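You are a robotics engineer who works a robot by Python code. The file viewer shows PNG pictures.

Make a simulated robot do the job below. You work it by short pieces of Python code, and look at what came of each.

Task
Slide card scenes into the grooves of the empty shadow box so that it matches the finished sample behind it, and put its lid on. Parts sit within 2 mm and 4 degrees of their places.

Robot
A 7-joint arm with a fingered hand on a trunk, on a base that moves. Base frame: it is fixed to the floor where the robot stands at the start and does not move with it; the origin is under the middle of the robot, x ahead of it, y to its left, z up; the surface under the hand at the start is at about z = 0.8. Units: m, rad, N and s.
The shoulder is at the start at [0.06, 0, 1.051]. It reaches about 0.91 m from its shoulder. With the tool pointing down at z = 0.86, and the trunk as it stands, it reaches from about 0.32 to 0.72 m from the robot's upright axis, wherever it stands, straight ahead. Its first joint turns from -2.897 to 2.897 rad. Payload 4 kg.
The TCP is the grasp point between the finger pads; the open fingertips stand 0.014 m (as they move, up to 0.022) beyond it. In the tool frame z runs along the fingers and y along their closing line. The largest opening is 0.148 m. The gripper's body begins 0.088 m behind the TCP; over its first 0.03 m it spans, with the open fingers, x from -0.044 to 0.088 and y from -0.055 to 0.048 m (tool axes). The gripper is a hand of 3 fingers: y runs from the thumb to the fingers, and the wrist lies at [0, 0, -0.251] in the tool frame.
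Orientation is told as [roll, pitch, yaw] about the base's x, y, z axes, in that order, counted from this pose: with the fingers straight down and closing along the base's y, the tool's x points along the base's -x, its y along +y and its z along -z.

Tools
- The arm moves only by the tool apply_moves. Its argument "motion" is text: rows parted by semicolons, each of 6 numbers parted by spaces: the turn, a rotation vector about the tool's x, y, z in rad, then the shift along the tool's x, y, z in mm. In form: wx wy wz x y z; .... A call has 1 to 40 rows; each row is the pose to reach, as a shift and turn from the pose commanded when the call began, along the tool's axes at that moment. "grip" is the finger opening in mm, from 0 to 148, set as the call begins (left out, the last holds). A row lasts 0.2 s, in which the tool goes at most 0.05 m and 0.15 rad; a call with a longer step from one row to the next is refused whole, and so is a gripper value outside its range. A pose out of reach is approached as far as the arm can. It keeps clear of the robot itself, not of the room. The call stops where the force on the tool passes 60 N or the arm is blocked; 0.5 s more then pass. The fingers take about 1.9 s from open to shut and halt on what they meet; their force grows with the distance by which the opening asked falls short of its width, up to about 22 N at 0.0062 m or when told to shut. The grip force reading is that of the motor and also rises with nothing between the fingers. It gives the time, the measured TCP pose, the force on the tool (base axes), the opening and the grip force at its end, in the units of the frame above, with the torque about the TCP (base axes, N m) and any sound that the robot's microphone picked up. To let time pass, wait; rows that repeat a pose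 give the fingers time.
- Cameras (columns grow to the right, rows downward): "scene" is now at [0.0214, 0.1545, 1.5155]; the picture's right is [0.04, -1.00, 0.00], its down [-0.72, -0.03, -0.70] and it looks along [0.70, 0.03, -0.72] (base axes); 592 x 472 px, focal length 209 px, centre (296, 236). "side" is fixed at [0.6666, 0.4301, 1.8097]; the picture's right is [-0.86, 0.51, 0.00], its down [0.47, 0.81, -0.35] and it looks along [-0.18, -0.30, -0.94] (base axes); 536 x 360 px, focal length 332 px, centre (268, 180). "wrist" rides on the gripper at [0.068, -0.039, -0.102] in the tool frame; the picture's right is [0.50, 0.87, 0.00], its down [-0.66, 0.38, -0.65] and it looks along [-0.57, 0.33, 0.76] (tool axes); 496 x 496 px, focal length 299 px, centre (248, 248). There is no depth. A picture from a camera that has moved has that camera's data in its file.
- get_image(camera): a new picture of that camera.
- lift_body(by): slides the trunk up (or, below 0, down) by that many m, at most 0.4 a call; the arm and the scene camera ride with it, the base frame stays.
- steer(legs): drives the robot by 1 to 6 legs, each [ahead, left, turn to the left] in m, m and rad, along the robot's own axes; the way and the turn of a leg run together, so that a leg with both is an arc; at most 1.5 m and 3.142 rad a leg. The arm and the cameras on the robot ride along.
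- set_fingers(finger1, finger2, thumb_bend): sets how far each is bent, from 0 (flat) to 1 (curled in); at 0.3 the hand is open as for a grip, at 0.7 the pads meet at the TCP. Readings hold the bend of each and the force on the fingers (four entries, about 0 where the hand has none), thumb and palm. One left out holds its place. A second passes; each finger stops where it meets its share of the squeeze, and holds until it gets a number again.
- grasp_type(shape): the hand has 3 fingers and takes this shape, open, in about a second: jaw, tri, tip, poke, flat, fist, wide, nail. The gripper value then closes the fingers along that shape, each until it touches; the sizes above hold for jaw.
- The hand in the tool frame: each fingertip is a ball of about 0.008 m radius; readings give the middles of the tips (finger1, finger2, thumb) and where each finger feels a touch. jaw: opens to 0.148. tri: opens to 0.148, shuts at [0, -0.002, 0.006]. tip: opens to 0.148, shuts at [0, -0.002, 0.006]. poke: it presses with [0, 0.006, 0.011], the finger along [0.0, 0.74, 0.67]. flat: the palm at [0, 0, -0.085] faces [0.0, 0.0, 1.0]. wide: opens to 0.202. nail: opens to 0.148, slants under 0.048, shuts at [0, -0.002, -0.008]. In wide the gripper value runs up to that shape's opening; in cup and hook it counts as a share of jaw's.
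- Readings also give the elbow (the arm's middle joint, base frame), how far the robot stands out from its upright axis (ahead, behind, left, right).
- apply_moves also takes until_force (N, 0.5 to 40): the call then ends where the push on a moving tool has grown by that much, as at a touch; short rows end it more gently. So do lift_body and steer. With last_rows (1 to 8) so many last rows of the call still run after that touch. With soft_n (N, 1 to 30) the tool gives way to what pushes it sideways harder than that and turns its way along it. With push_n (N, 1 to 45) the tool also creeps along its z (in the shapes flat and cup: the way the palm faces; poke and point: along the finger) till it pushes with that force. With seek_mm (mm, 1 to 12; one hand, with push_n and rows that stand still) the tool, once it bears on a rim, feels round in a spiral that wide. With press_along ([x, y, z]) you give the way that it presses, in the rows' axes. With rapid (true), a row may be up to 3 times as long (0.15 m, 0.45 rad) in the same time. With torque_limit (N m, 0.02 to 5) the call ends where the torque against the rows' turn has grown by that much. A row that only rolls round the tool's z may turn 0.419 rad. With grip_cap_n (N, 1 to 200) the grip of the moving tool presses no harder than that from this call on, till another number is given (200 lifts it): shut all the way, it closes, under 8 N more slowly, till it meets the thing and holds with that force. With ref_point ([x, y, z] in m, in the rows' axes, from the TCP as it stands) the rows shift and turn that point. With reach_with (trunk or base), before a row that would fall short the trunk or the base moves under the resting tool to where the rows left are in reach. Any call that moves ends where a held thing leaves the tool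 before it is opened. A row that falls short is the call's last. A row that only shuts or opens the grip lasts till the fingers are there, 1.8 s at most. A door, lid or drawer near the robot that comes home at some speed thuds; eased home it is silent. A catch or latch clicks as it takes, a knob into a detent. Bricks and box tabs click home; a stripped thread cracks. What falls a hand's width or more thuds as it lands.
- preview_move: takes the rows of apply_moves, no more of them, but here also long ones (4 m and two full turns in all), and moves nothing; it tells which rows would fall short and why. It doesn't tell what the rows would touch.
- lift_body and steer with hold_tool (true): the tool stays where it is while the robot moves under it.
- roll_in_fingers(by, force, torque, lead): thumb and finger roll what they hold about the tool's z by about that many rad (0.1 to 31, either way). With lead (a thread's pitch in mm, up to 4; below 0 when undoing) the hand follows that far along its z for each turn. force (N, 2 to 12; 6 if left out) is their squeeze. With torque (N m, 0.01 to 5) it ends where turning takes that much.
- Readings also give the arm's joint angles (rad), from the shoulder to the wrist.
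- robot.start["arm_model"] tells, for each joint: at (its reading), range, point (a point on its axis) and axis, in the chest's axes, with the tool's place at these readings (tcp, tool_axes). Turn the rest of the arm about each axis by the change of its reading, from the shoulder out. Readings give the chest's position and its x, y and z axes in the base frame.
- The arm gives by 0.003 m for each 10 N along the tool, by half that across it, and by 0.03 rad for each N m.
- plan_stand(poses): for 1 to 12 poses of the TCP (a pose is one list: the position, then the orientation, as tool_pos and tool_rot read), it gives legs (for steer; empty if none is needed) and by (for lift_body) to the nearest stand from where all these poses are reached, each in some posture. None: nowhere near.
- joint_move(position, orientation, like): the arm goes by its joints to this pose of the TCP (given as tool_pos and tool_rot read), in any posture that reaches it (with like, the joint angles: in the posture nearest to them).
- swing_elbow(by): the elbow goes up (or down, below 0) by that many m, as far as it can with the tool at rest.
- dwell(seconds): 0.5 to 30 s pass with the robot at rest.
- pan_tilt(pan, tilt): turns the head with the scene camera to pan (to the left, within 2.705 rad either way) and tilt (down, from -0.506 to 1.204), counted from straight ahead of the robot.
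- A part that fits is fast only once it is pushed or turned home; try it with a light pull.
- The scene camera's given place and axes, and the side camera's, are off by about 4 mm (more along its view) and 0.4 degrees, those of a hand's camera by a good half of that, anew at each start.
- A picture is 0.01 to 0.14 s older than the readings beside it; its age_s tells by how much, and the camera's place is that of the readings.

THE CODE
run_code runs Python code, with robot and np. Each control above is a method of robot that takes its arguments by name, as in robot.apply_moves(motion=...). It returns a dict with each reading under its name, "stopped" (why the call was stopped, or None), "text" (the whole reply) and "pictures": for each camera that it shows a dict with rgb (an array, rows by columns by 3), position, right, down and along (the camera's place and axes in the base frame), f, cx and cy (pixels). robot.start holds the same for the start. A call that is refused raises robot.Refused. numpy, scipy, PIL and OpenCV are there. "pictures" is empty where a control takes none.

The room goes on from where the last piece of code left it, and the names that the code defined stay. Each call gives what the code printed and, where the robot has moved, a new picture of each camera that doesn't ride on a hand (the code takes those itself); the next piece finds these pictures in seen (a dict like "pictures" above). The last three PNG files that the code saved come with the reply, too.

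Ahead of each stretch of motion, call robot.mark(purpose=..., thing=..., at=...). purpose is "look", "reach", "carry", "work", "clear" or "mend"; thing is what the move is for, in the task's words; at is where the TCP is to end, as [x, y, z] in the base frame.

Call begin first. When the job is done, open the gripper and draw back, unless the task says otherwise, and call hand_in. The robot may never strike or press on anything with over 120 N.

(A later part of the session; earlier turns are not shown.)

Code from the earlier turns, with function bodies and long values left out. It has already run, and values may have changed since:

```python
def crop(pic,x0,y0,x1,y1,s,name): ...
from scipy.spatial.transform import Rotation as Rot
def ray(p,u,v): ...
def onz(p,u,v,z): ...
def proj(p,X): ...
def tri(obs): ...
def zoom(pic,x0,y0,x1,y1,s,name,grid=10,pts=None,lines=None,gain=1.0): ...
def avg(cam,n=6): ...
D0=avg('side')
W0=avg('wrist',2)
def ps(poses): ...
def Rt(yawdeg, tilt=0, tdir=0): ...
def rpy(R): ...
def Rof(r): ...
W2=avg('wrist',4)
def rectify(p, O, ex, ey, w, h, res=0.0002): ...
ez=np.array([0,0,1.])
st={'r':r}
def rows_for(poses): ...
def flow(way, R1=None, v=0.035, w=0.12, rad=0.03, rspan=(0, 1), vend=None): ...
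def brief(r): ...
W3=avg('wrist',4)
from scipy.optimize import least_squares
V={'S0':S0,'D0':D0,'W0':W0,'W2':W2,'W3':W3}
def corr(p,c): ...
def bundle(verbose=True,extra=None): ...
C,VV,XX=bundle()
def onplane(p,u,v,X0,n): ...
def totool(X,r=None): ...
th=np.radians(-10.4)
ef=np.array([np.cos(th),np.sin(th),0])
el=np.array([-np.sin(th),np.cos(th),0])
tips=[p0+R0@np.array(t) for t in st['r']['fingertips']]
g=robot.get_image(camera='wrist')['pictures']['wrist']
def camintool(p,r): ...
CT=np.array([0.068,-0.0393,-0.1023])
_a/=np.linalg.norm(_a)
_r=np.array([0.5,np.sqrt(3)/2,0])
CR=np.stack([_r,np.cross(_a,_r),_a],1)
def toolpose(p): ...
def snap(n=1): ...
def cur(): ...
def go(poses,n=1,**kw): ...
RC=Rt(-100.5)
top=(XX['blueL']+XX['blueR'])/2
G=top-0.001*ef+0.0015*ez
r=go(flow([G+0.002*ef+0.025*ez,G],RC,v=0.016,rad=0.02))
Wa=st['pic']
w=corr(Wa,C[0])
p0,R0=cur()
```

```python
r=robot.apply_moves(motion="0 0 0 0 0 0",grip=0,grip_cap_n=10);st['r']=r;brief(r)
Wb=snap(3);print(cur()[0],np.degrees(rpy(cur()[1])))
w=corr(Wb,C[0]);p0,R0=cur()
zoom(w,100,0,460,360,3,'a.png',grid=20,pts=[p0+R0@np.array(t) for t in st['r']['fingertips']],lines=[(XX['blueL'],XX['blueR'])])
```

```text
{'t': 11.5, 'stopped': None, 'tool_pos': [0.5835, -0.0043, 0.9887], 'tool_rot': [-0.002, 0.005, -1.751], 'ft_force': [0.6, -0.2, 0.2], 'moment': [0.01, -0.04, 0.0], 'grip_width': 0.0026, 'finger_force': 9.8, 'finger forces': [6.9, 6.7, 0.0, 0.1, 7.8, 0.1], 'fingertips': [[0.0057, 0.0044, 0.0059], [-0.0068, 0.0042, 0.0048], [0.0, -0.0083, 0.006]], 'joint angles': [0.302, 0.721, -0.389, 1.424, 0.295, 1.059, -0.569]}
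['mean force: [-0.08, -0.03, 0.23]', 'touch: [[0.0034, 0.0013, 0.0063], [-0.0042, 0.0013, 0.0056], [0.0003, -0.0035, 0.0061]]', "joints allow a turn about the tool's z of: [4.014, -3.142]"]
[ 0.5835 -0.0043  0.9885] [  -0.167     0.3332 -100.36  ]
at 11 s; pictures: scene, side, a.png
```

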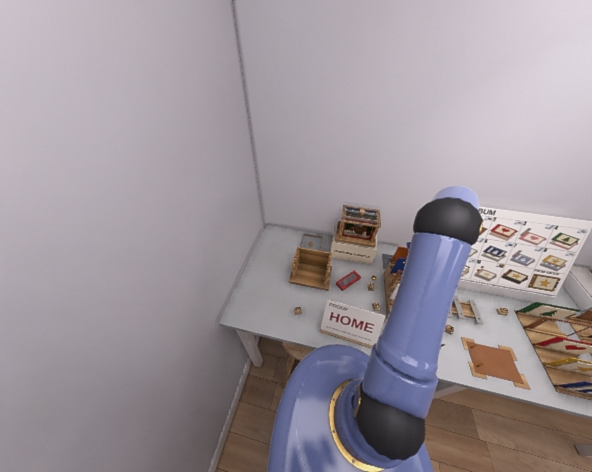

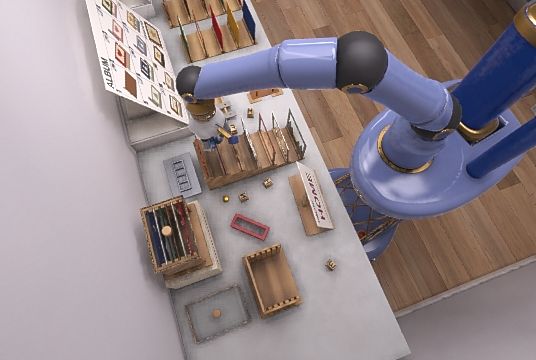

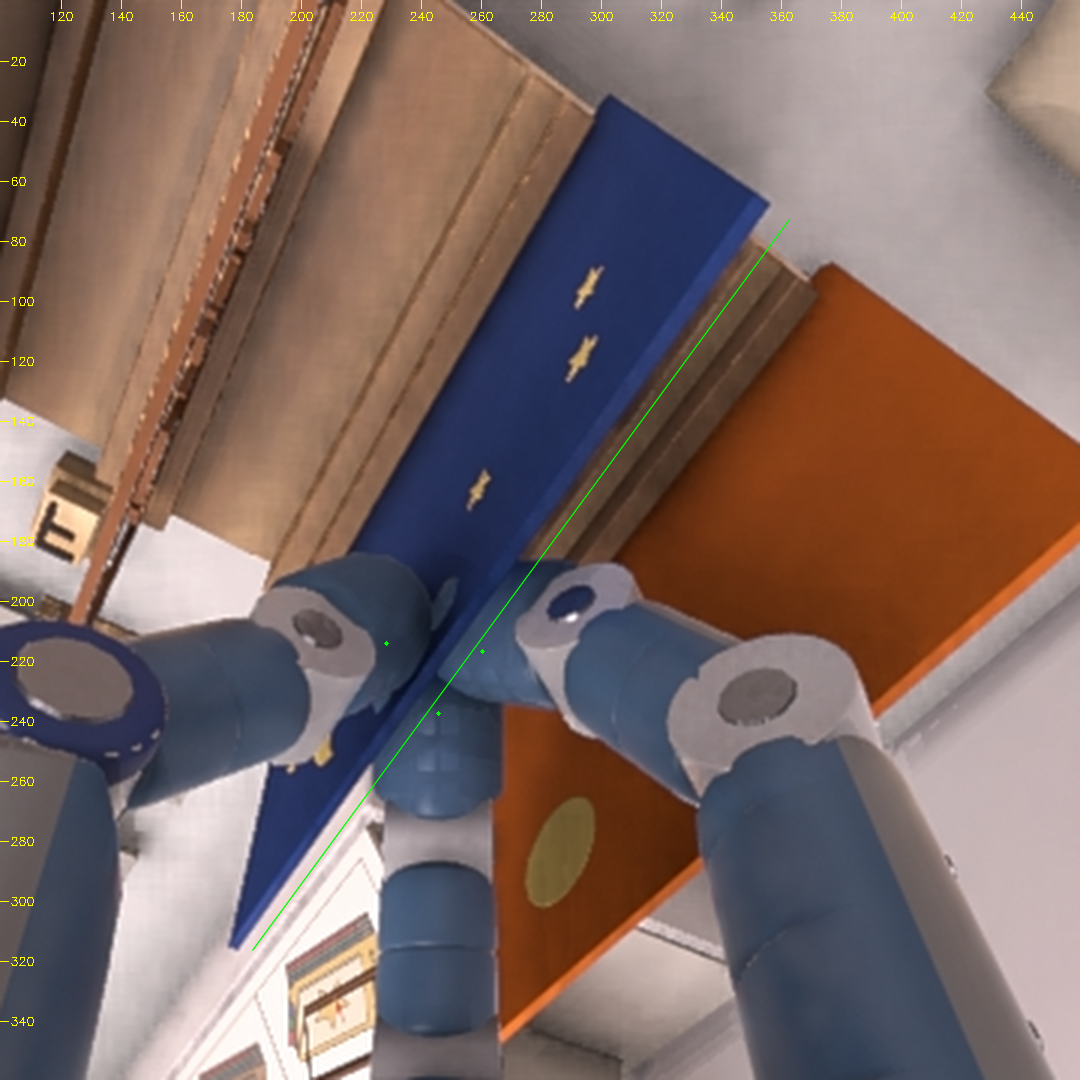

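```python
def B(f,l,z): return f*ef+l*el+z*ez
def FL(X): X=np.asarray(X);return np.array([X@ef,X@el,X[...,2]]).T
p0,R0=cur()
RB=Rt(-100.1)
T=B(0.587,0.492,1.054)
robot.mark(purpose="carry",thing="blue card scene",at=B(0.588,0.492,0.935).tolist())
pl=flow([p0+0.08*ez,T+0.012*ez-0.06*el,T],RB,v=0.035,rad=0.045)
print(len(pl),robot.preview_move(motion=rows_for(pl))['text'])
r=go(pl,n=4)
W4=st['pic']
zoom(W4,0,0,496,496,2,'a.png',grid=20)
```

```text
15 every row is in reach
fingertips at the last pose, as now bent (base frame): [[0.674, 0.383, 1.048], [0.671, 0.37, 1.049], [0.66, 0.38, 1.048]]
{'t': 12.9, 'stopped': 'stopped in row 5: the held thing left the tool; the commanded pose is now the measured one', 'tool_pos': [0.5878, 0.0154, 1.0581], 'tool_rot': [-0.004, 0.005, -1.751], 'ft_force': [0.7, 0.9, 0.3], 'moment': [-0.04, 0.01, 0.0], 'grip_width': 0.0, 'finger_force': 9.9, 'finger forces': [0.0, 0.0, 0.0, 0.0, 0.0, 0.0], 'fingertips': [[0.0054, 0.0032, 0.0075], [-0.0067, 0.0044, 0.0069], [-0.0008, -0.0058, 0.0072]], 'joint angles': [0.264, 0.623, -0.4, 1.363, 0.25, 1.21, -0.506]}
["joints allow a turn about the tool's z of: [4.014, -2.793]", 'stopped in row 5: the held thing left the tool; the commanded pose is now the measured one']
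cam pose [0.5867 0.0156 1.0591] [  -0.0822    0.1823 -100.2752]
at 13 s; pictures: scene, side, a.png
```

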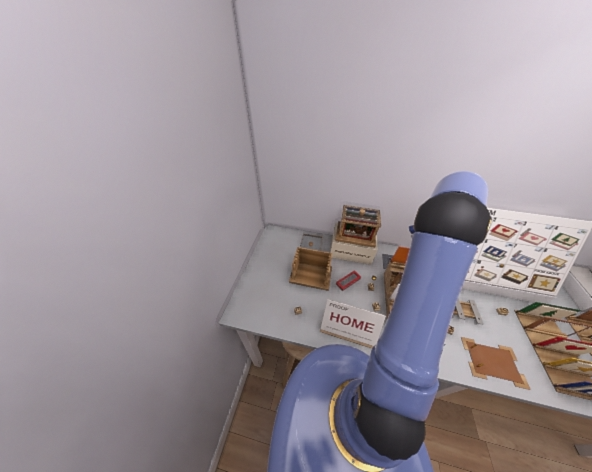

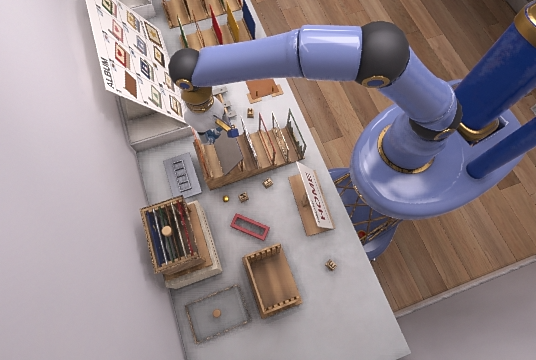

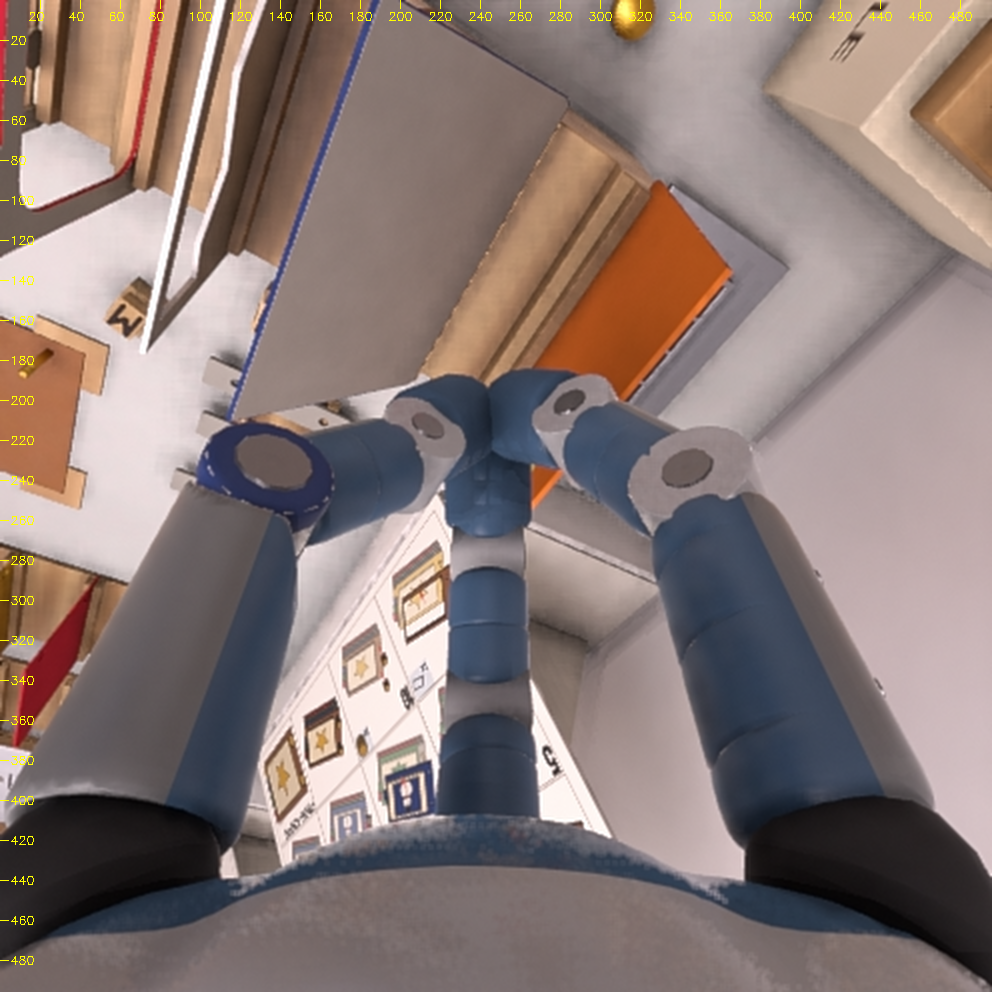

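```python
print(st['r']['text'])
D4=avg('side',4)
zoom(D4,185,110,275,195,10,'a.png')
zoom(W4,90,0,350,230,4,'b.png',gain=1.2)
zoom(Wb,190,160,310,280,8,'c.png',gain=1.6)
```

```text
t: 12.9
tool_pos: [0.5878, 0.0154, 1.0581]
tool_rot: [-0.004, 0.005, -1.751]
ft_force: [0.7, 0.9, 0.3]
moment: [-0.04, 0.01, 0.0]
grip_width: 0.0
finger_force: 9.9
shape: jaw
bend: [0.7, 0.69, 0.7]
finger forces: [0.0, 0.0, 0.0, 0.0, 0.0, 0.0]
fingertips: [[0.0054, 0.0032, 0.0075], [-0.0067, 0.0044, 0.0069], [-0.0008, -0.0058, 0.0072]]
joint angles: [0.264, 0.623, -0.4, 1.363, 0.25, 1.21, -0.506]
elbow: [0.3401, 0.2022, 1.3925]
joints allow a turn about the tool's z of: [4.014, -2.793]
trunk travel left (down, up): [-0.573, 0.017]
robot x, y, heading: [0.0705, 0.2752, 0.003]
stands out: [0.575, 0.322, 0.333, 0.316]
chest position: [0.0654, 0.2772, 1.1377]
chest axes: [[1.0, 0.0, 0.0], [0.0, 1.0, -0.0006], [0.0, 0.0006, 1.0]]
head pan, tilt: [0.044, 0.801]
stopped in row 5: the held thing left the tool; the commanded pose is now the measured one
side noise 1.1135767509698853
at 13 s; pictures: a.png, b.png, c.png
```

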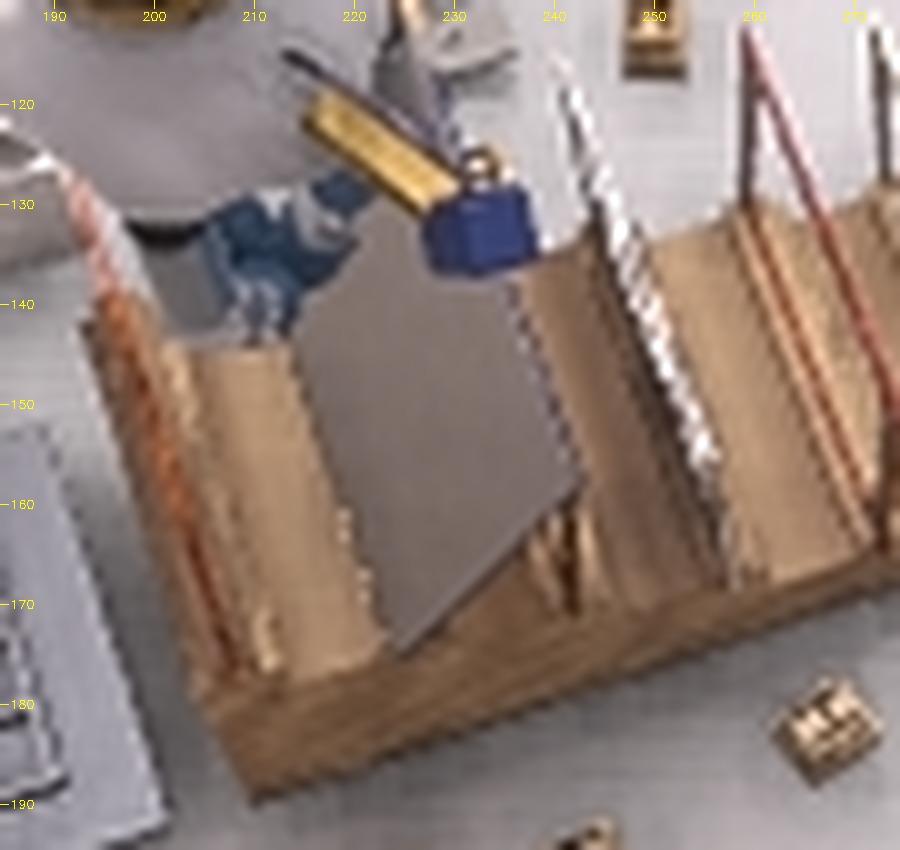

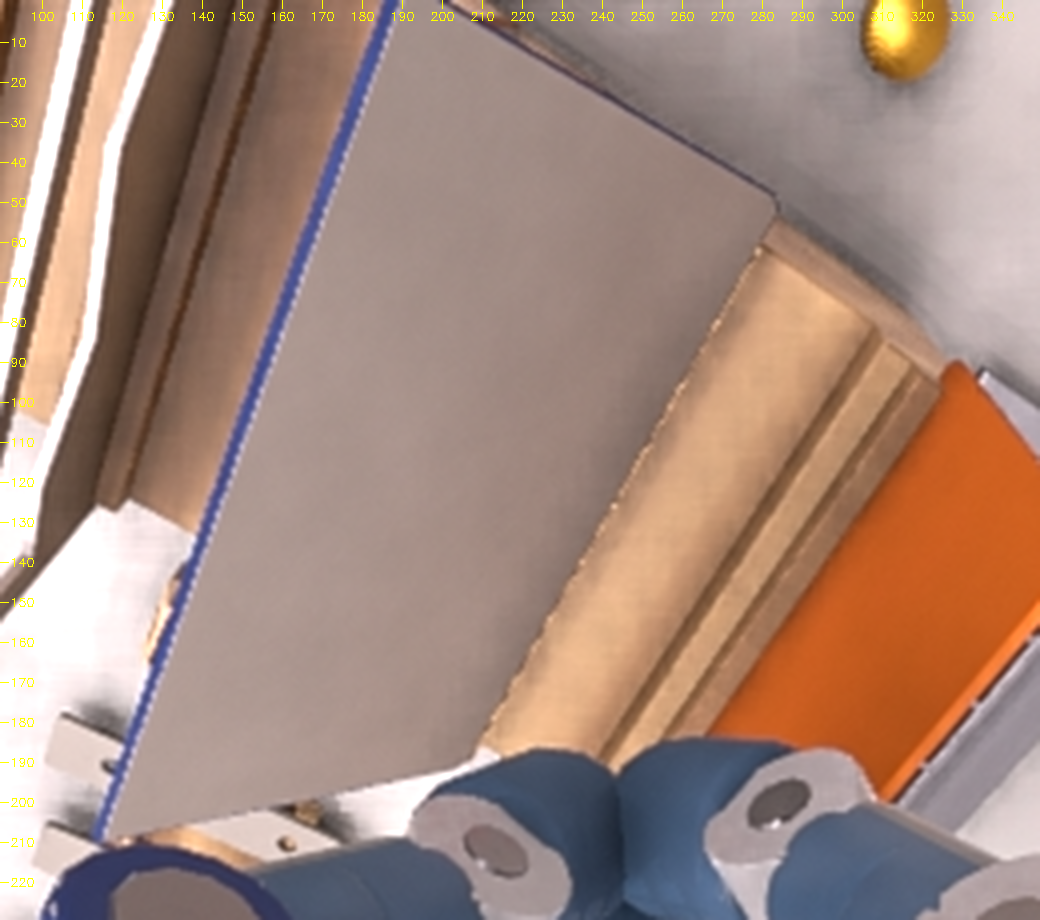

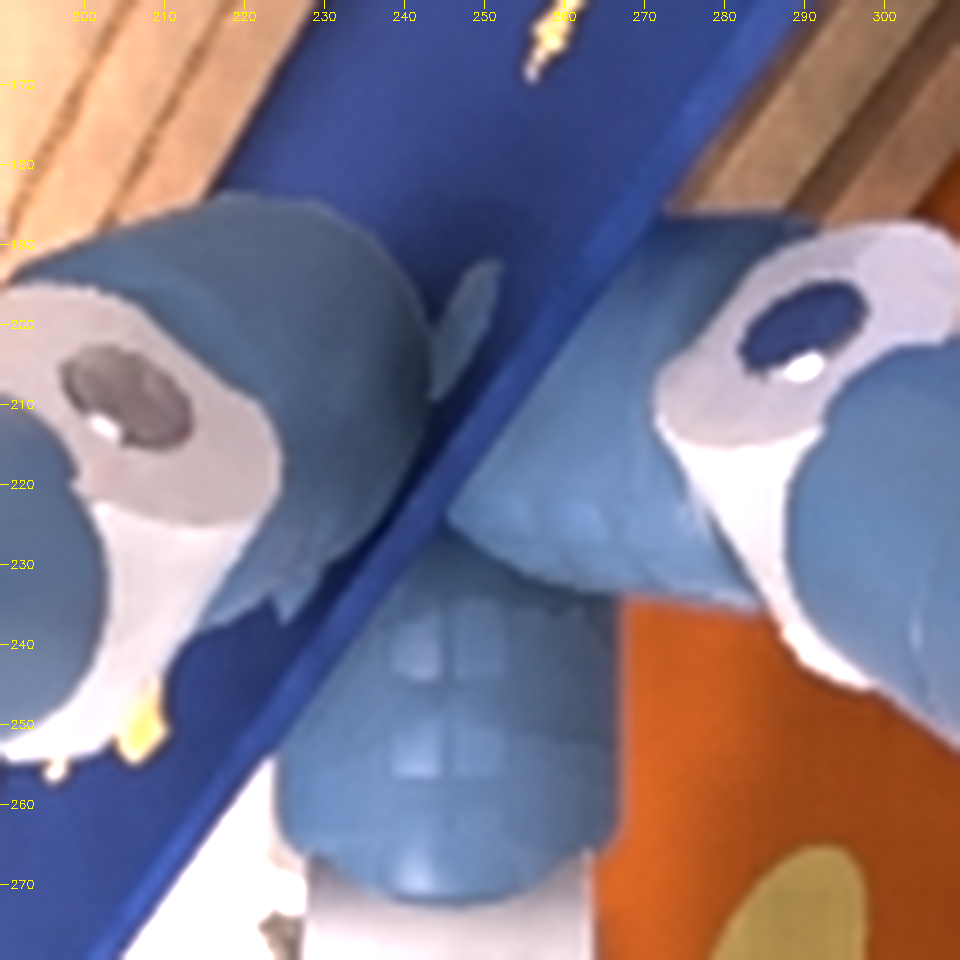

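```python
w=corr(Wb,C[0]);p0,R0=toolpose(Wb)
a=onz(w,352,65,0.9875);b=onz(w,176.3,314.5,0.9875);print('front top edge when pinched',FL(a),FL(b),'tcp',FL(p0))
print('patch',FL(onplane(w,248,201,a,ef)),FL(onplane(w,225.5,234,a,ef)))
# card height from Wa/Wb/W3 bottom corners
V['Wa']=Wa
for nm,(pp,u,v) in {'bl':(Wb,303,31.5)}.items(): pass
w4=corr(W4,C[0]);d4=corr(D4,C[2])
def resid(x):
    f,l,z,yw,tilt,roll,H=x
    R=Rot.from_euler('z',th+yw).as_matrix()@Rot.from_euler('y',tilt).as_matrix()@Rot.from_euler('x',roll).as_matrix()
    Pt=lambda a,b,c:B(f,l,z)+R@np.array([a,b,c])
    res=[]
    res+=list(proj(w4,Pt(0.001,-0.07,0))-[115.7,209.7])
    res+=list(proj(d4,Pt(0.001,0.07,0))-[242.6,158])
    res+=list(proj(d4,Pt(0.001,0.07,-H))-[224,175.3])
    def dl(p,A,Bb,u,v):
        a,b=proj(p,A),proj(p,Bb);t=(b-a)/np.linalg.norm(b-a);return t[0]*(v-a[1])-t[1]*(u-a[0])
    for u,v in [(188.5,1),(160,72)]:res.append(dl(w4,Pt(0.001,-0.07,0),Pt(0.001,0.07,0),u,v))
    for u,v in [(203,2),(282,49)]:res.append(dl(w4,Pt(0.001,0.07,0),Pt(0.001,0.07,-H),u,v))
    for u,v in [(279.5,61),(211,184)]:res.append(dl(w4,Pt(0.001,-0.07,-H),Pt(0.001,0.07,-H),u,v))
    for u,v in [(150,203),(205,190)]:res.append(dl(w4,Pt(0.001,-0.07,0),Pt(0.001,-0.07,-H),u,v))
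    return res
s=least_squares(resid,[0.511,0.1,0.98,0,-0.6,0,0.104],x_scale=[.001]*3+[.01]*3+[.001]);print(s.x,np.degrees(s.x[3:6]),np.round(s.fun,1))
lean=s.x.copy()
print('foot',lean[0]+lean[6]*np.sin(-lean[4]),lean[2]-lean[6]*np.cos(lean[4]))
for c in ('green','cream','red','white','brown','blue','orange'):print(c,FL((XX[c+'L']+XX[c+'R'])/2))
```

```text
front top edge when pinched [0.5722 0.1699 0.9875] [0.5713 0.0297 0.9875] tcp [0.5747 0.1011 0.9885]
patch [0.5722 0.1082 0.9772] [0.5722 0.0866 0.9768]
[ 0.5125  0.1038  0.9742  0.0064 -0.6518 -0.0088  0.1086] [  0.3694 -37.348   -0.5059] [-1.   0.   0.6 -0.  -0.   1.4  1.3 -2.4 -0.3  0.3  0.3  0.1  0.6 -0.8]
foot 0.5784339885090233 0.8878205398222141
green [0.3188 0.1013 0.9076]
cream [0.3764 0.1013 0.9244]
red [0.4181 0.101  0.9396]
white [0.476  0.1012 0.9562]
brown [0.5262 0.1003 0.9713]
blue [0.576  0.1001 0.9875]
orange [0.6183 0.1    1.0034]
at 13 s; pictures: none, as the robot has not moved
```

```python
robot.mark(purpose="mend",thing="blue card scene",at=B(0.521,0.1035,0.974).tolist())
r=go(flow([B(0.521,0.1035,1.005)],Rt(-100.4),v=0.025),grip=36,n=4)
W5=st['pic']
zoom(W5,0,0,496,496,2,'a.png',grid=20)
zoom(W5,240,0,400,130,6,'b.png',gain=1.3)
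zoom(W5,140,170,280,320,6,'c.png',gain=1.3)
```

```text
{'t': 14.6, 'stopped': None, 'tool_pos': [0.5327, 0.0062, 1.0043], 'tool_rot': [0.002, -0.002, -1.751], 'ft_force': [0.3, 0.0, 0.3], 'moment': [-0.02, 0.02, 0.0], 'grip_width': 0.0359, 'finger_force': 0.0, 'finger forces': [0.0, 0.1, 0.0, 0.0, 0.0, 0.1], 'fingertips': [[0.0223, 0.0129, 0.0062], [-0.0221, 0.0126, 0.0067], [0.0001, -0.0263, 0.0066]], 'joint angles': [0.297, 0.56, -0.4, 1.651, 0.251, 0.979, -0.6]}
["joints allow a turn about the tool's z of: [4.189, -3.316]"]
cam pose [0.5314 0.0053 1.0049] [   0.116    -0.1913 -100.4078]
at 15 s; pictures: scene, side, a.png, b.png, c.png
```

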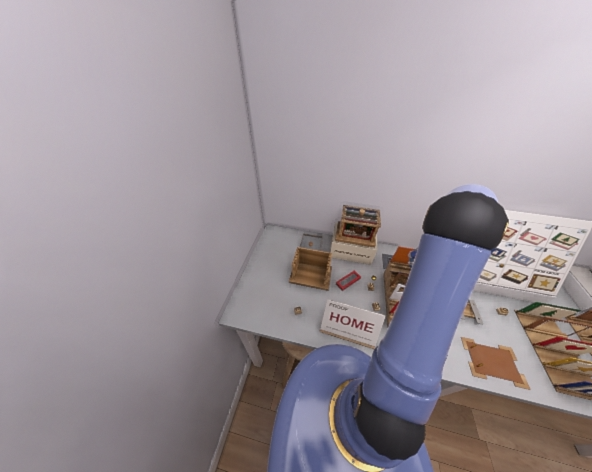

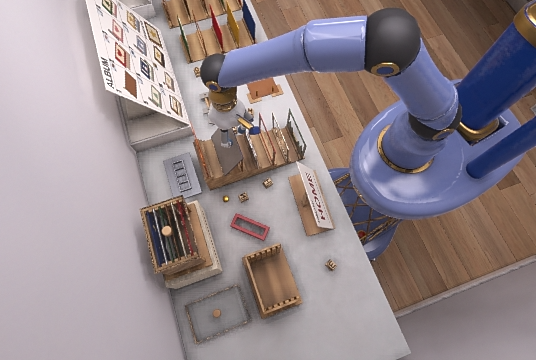

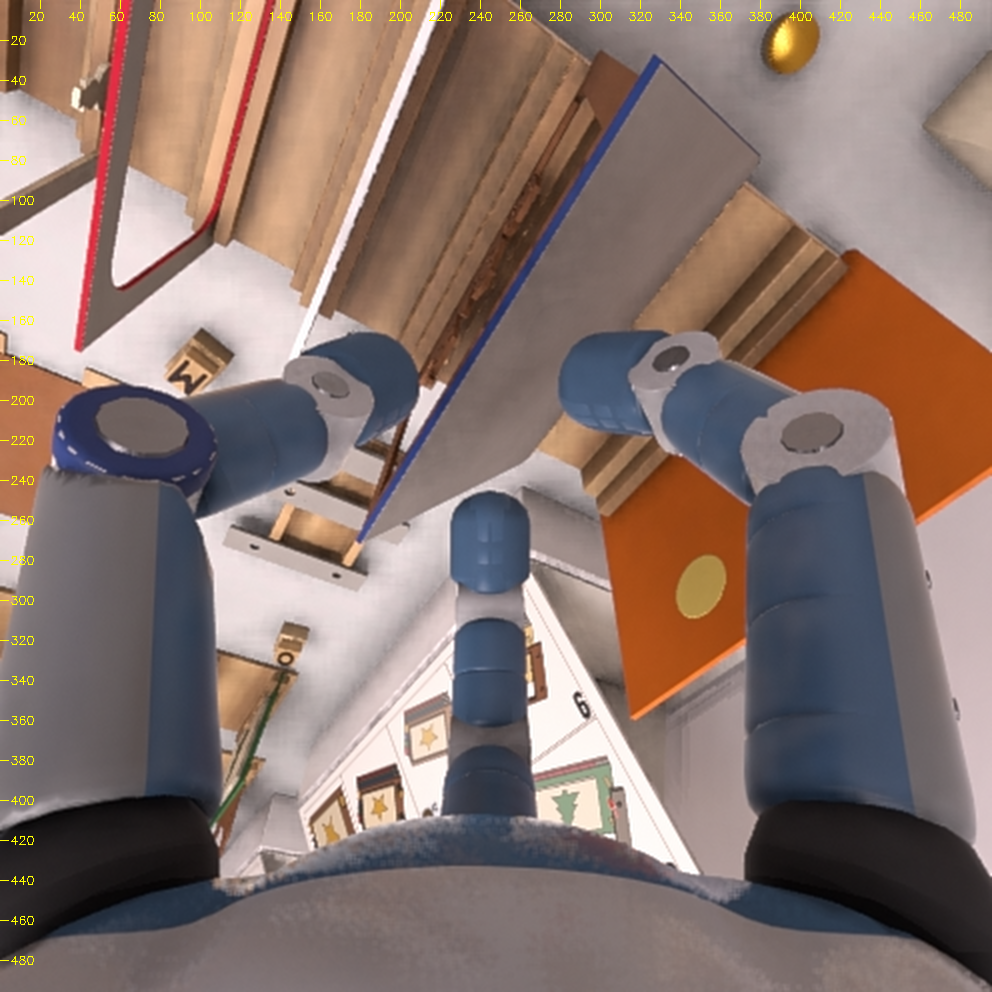

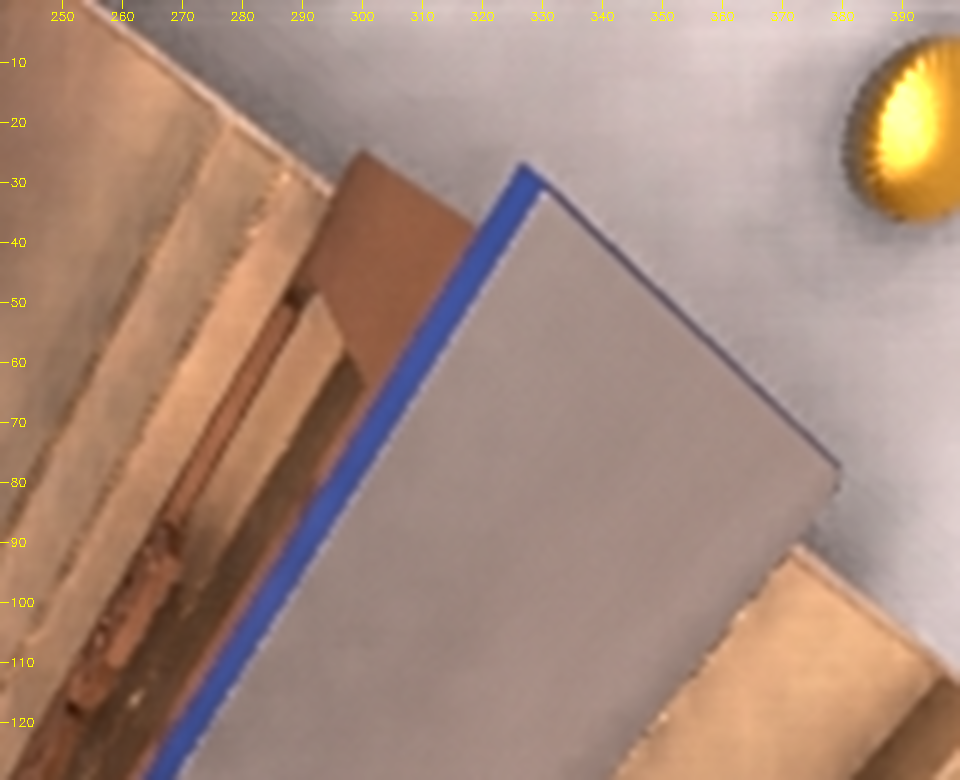

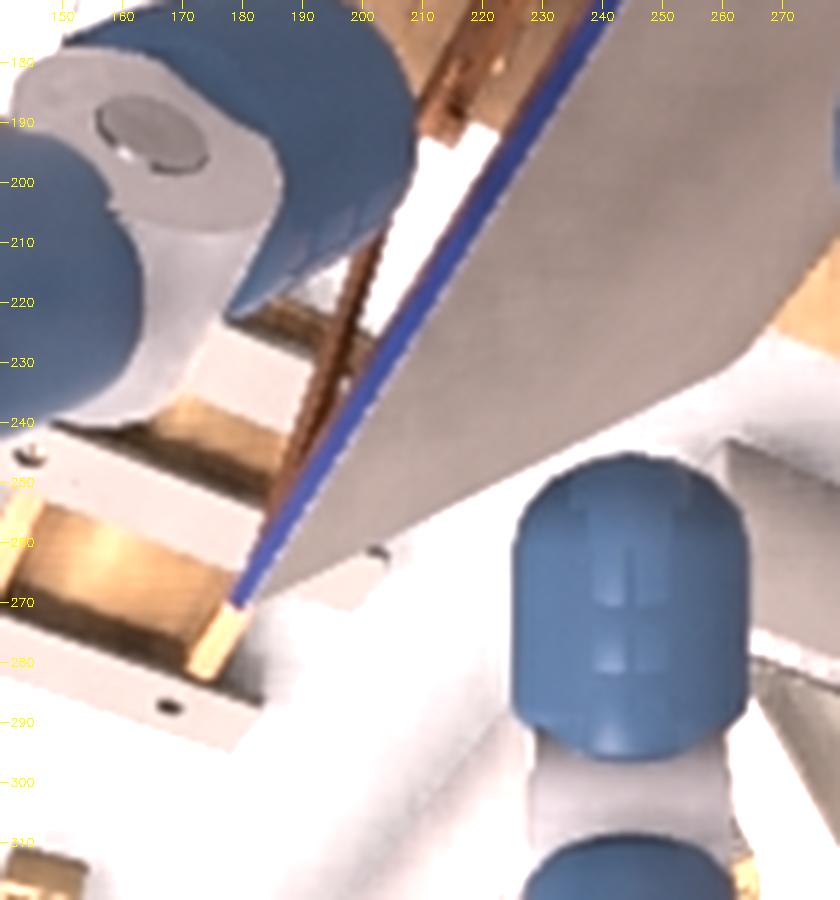

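```python
w5=corr(W5,C[0]);wa=corr(Wa,C[0]);wb=corr(Wb,C[0]);w3=corr(W3,C[0])
def T2(o):
    X,e=tri(o);return FL(X),np.round(e,1).tolist()
print('blue top R back',T2([(w4,115.9,209.7),(w5,180.7,271.2)]))
for z in (0.974,0.976,0.978):
    a,b=onz(w5,330.3,31,z),onz(w5,180.7,271.2,z);print(z,FL(a),FL(b),np.linalg.norm(a-b))
print('blue foot L chamfer',T2([(w4,283.8,49),(w5,380,77.5)]))
print('blue foot R chamfer',T2([(w4,207.5,189.5),(w5,262.5,230.5)]))
print('rear lip L',T2([(w4,279.5,61),(w5,372,90.5)]))
print('orange foot L',T2([(w4,329,89.5),(w3,363,73),(w5,425,124.5)]))
print('blue foot L in slot',T2([(wb,303,31.5),(w3,303.7,27.3)]), FL(onplane(w3,303.7,27.3,B(0.572,0,0),ef)))
print('brown foot L',FL(onplane(w5,300,24.5,B(0.522,0,0),ef)))
zoom(W3,200,0,380,110,6,'a.png',gain=1.4)
zoom(W4,260,30,370,140,8,'b.png',gain=1.2)
zoom(W5,340,70,460,190,8,'c.png',gain=1.2)
```

```text
blue top R back (array([0.5141, 0.035 , 0.9767]), [[-0.4, 0.3], [0.5, -0.4]])
0.974 [0.5153 0.1741 0.974 ] [0.5147 0.0317 0.974 ] 0.14243781953734677
0.976 [0.5148 0.174  0.976 ] [0.5142 0.0337 0.976 ] 0.1402848201344762
0.978 [0.5143 0.174  0.978 ] [0.5137 0.0358 0.978 ] 0.13813182073160563
blue foot L chamfer (array([0.5765, 0.174 , 0.8964]), [[0.0, -0.0], [-0.0, 0.0]])
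blue foot R chamfer (array([0.5781, 0.0352, 0.8936]), [[-0.9, 1.2], [1.1, -1.4]])
rear lip L (array([0.5782, 0.166 , 0.8951]), [[0.0, -0.1], [-0.1, 0.2]])
orange foot L (array([0.623 , 0.1697, 0.8991]), [[0.2, 0.7], [-1.0, 0.2], [1.0, -0.9]])
blue foot L in slot (array([0.7195, 0.1742, 0.0433]), [[0.1, -0.0], [-0.1, 0.0]]) [0.572  0.1702 0.8876]
brown foot L [0.522  0.1706 0.8684]
at 15 s; pictures: a.png, b.png, c.png
```

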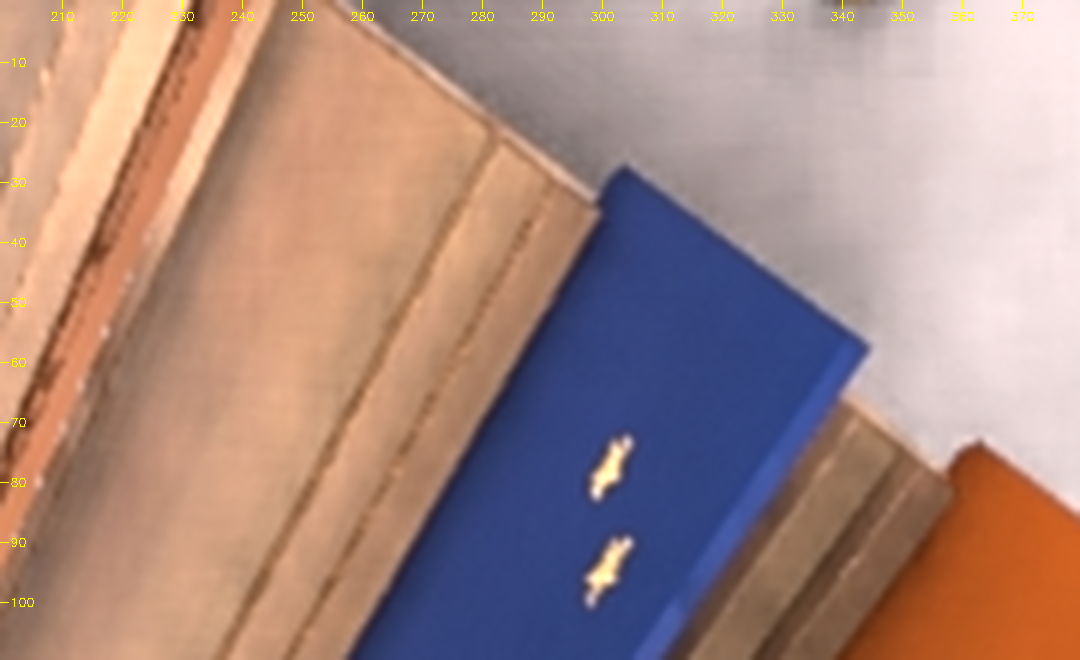

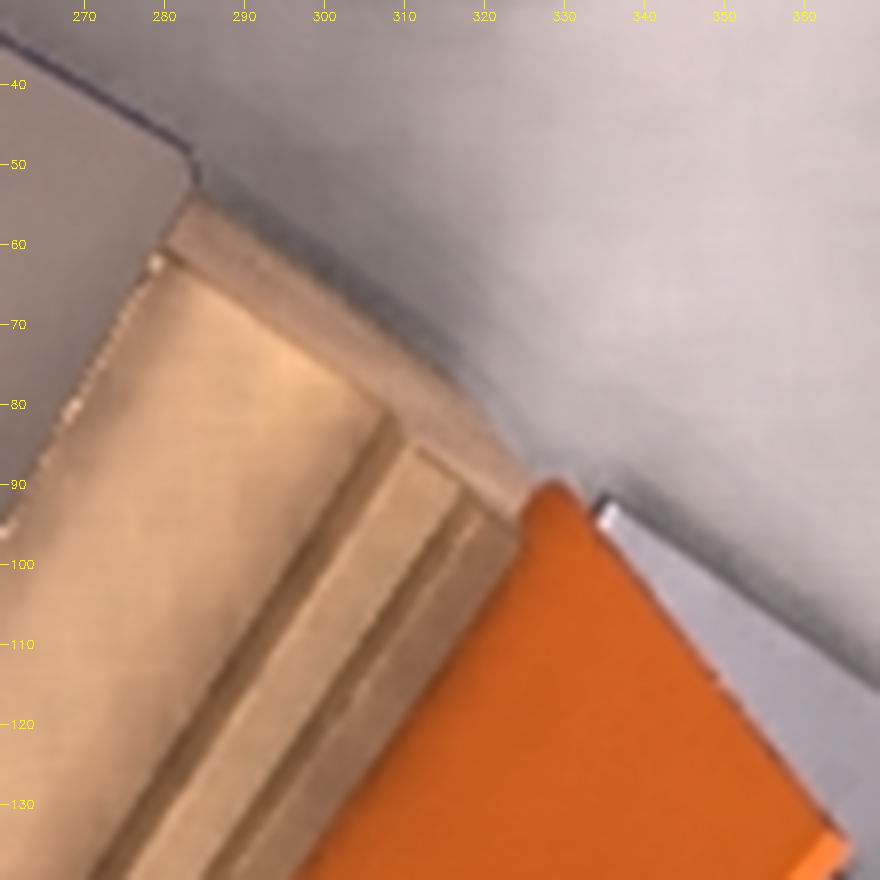

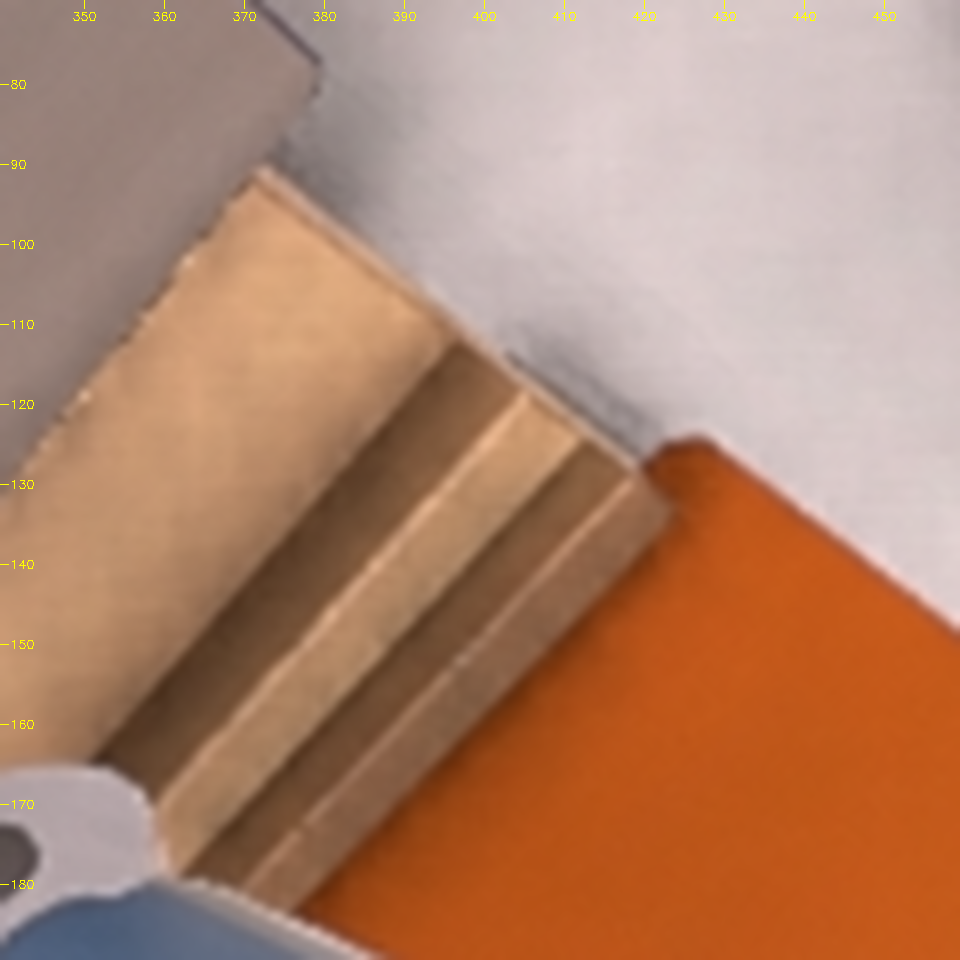

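```python
for nm,a,b in [('riser base',(308,81),(396.5,112)),('step front',(311.5,85.5),(405,118.5)),('lip base',(317.5,90),(412,124.5)),('lip top front',(319.5,93),(418.5,129.5)),('lip top back',(324.5,97),(423.5,133.5))]:
    print(nm,T2([(w4,*a),(w5,*b)]))
zoom(D0,195,150,265,192,14,'a.png',gain=1.4)
zoom(W0,180,230,260,320,10,'b.png',gain=1.3)
zoom(W5,90,80,240,200,6,'c.png',gain=1.2)
```

```text
riser base (array([0.6084, 0.1648, 0.8838]), [[-0.1, 0.3], [0.2, -0.4]])
step front (array([0.6094, 0.1649, 0.8969]), [[-0.1, 0.2], [0.1, -0.2]])
lip base (array([0.6147, 0.1648, 0.9   ]), [[-0.2, 0.4], [0.3, -0.5]])
lip top front (array([0.6141, 0.165 , 0.9107]), [[-0.2, 0.4], [0.3, -0.4]])
lip top back (array([0.6193, 0.1648, 0.9104]), [[-0.1, 0.2], [0.2, -0.3]])
at 15 s; pictures: a.png, b.png, c.png
```

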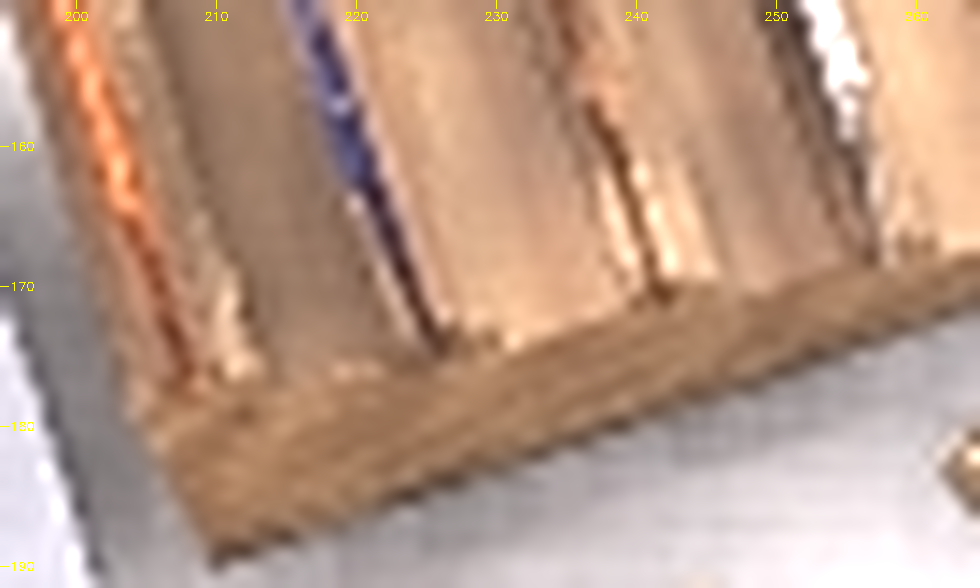

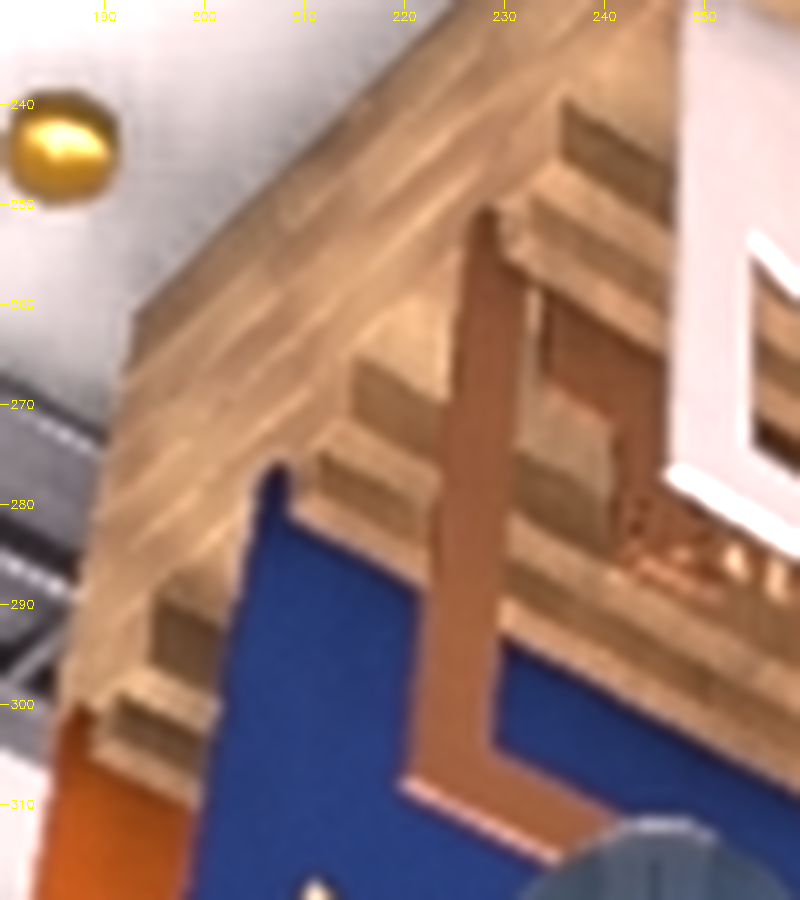

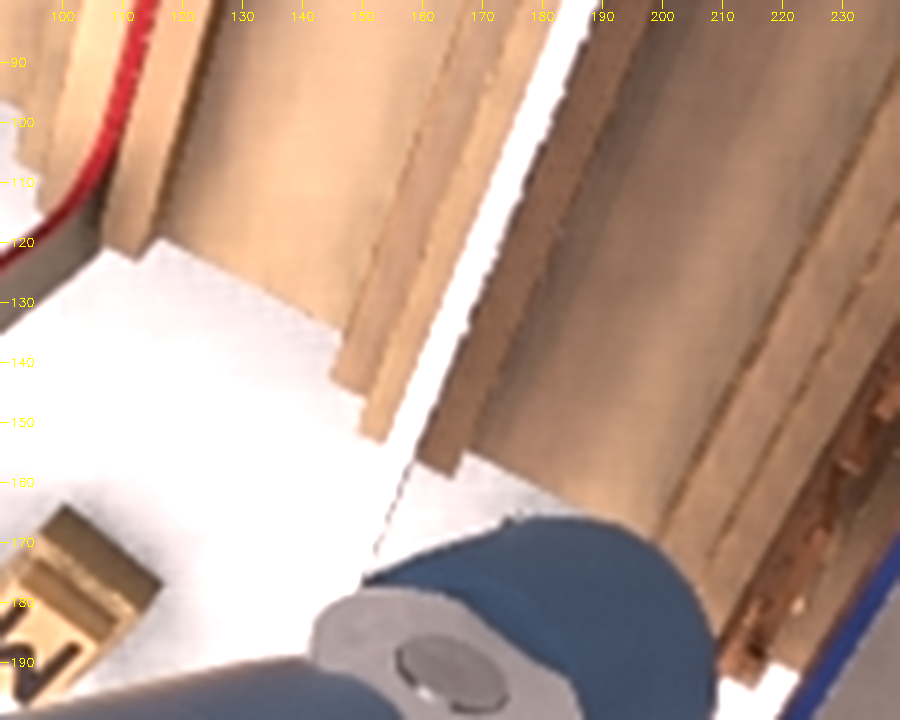

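```python
RC=Rt(-100.4)
G=B(0.4745,0.1012,0.9562)
robot.mark(purpose="reach",thing="white card scene",at=G.tolist())
r=go(flow([B(0.4765,0.1012,1.0),G],RC,v=0.018,rad=0.02))
Wa2=st['pic']
r=robot.apply_moves(motion="0 0 0 0 0 0",grip=0,grip_cap_n=4);st['r']=r;brief(r)
Wb2=snap(3);print(FL(cur()[0]))
w=corr(Wb2,C[0]);p0,R0=cur()
zoom(w,100,0,460,360,3,'a.png',grid=20,pts=[p0+R0@np.array(t) for t in st['r']['fingertips']],lines=[(XX['whiteL'],XX['whiteR'])])
```

```text
{'t': 16.3, 'stopped': None, 'tool_pos': [0.4863, 0.0145, 0.9557], 'tool_rot': [0.0, 0.007, -1.752], 'ft_force': [-0.3, 0.2, 0.2], 'moment': [0.03, 0.01, -0.01], 'grip_width': 0.0359, 'finger_force': 0.1, 'finger forces': [0.0, 0.1, 0.0, 0.0, 0.0, 0.1], 'fingertips': [[0.0223, 0.0129, 0.0062], [-0.0221, 0.0126, 0.0067], [0.0001, -0.0263, 0.0066]], 'joint angles': [0.335, 0.539, -0.377, 1.869, 0.278, 0.787, -0.681]}
["joints allow a turn about the tool's z of: [4.363, -3.491]"]
cam pose [0.4859 0.0128 0.9552] [   0.0813    0.3058 -100.3654]
{'t': 18.0, 'stopped': None, 'tool_pos': [0.4864, 0.0145, 0.956], 'tool_rot': [0.001, 0.006, -1.752], 'ft_force': [-0.2, 0.3, -0.5], 'moment': [0.0, 0.02, 0.02], 'grip_width': 0.0008, 'finger_force': 3.7, 'finger forces': [2.3, 2.1, 0.0, 0.0, 3.2, 0.0], 'fingertips': [[0.0075, 0.0046, 0.0059], [-0.0076, 0.005, 0.0054], [0.0007, -0.0101, 0.0054]], 'joint angles': [0.335, 0.539, -0.377, 1.869, 0.278, 0.787, -0.681]}
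['mean force: [0.05, -0.17, 0.18]', 'touch: [[0.0054, -0.0002, 0.0061], [-0.0058, 0.0001, 0.005], [0.0, -0.0031, 0.0051]]', "joints allow a turn about the tool's z of: [4.363, -3.491]"]
[0.4757 0.1002 0.9555]
at 18 s; pictures: scene, side, a.png
```

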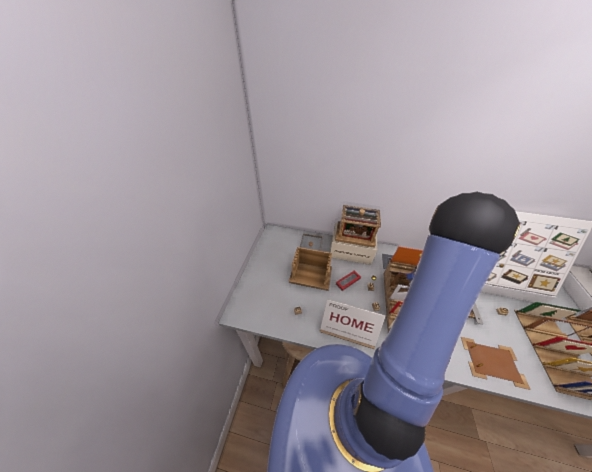

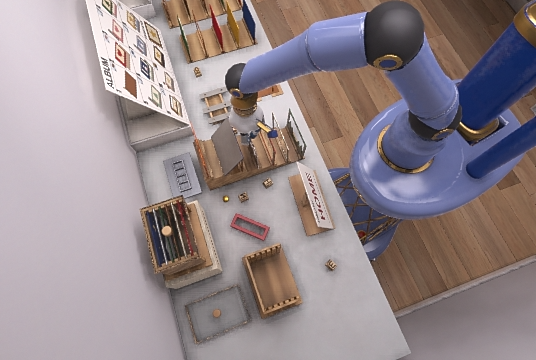

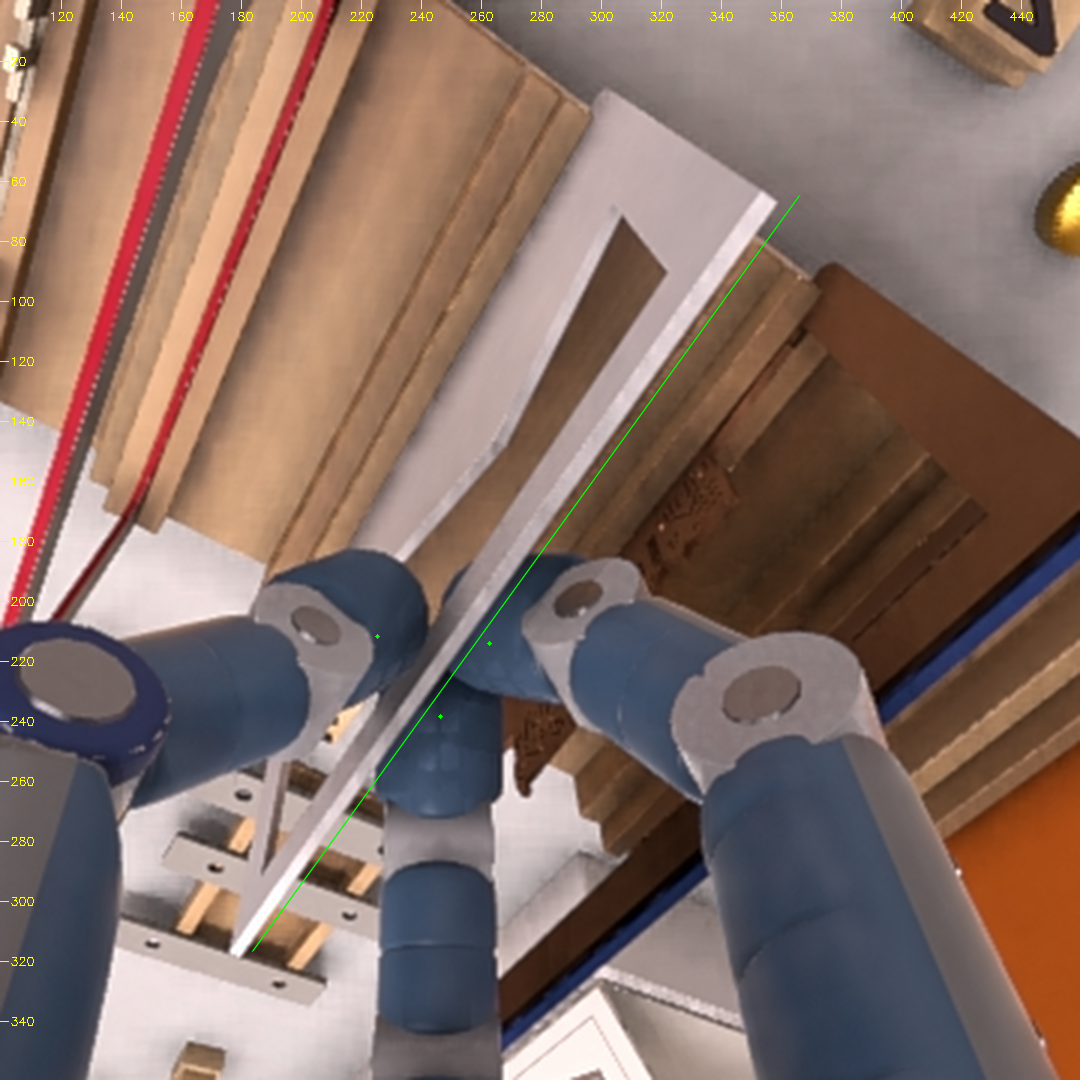

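```python
robot.mark(purpose="carry",thing="white card scene",at=B(0.572,0.492,0.935).tolist())
p0,R0=cur()
r=go([(p0+0.003*ez,R0),(p0+0.006*ez,R0),(p0+0.008*ez,R0)],n=3)
Wc2=st['pic']
zoom(Wc2,100,0,460,360,3,'a.png',grid=20)
d=np.abs(Wc2['rgb']-Wb2['rgb'])*3
zoom({'rgb':d},100,0,460,360,3,'b.png',grid=20)
```

```text
{'t': 19.1, 'stopped': None, 'tool_pos': [0.4849, 0.0136, 0.9626], 'tool_rot': [0.003, 0.006, -1.752], 'ft_force': [0.1, -0.3, 0.1], 'moment': [0.01, 0.01, -0.01], 'grip_width': 0.0007, 'finger_force': 3.9, 'finger forces': [3.8, 4.0, 0.0, 0.0, 4.8, 0.1], 'fingertips': [[0.0075, 0.0046, 0.0059], [-0.0068, 0.0043, 0.0055], [0.0, -0.0097, 0.0059]], 'joint angles': [0.33, 0.52, -0.382, 1.868, 0.269, 0.805, -0.674]}
['touch: [[0.0041, 0.0009, 0.0052], [-0.0035, 0.001, 0.0051], [0.0005, -0.0034, 0.0052]]', "joints allow a turn about the tool's z of: [4.363, -3.491]"]
cam pose [0.4836 0.0146 0.9639] [   0.1965    0.3338 -100.4716]
at 19 s; pictures: scene, side, a.png, b.png
```

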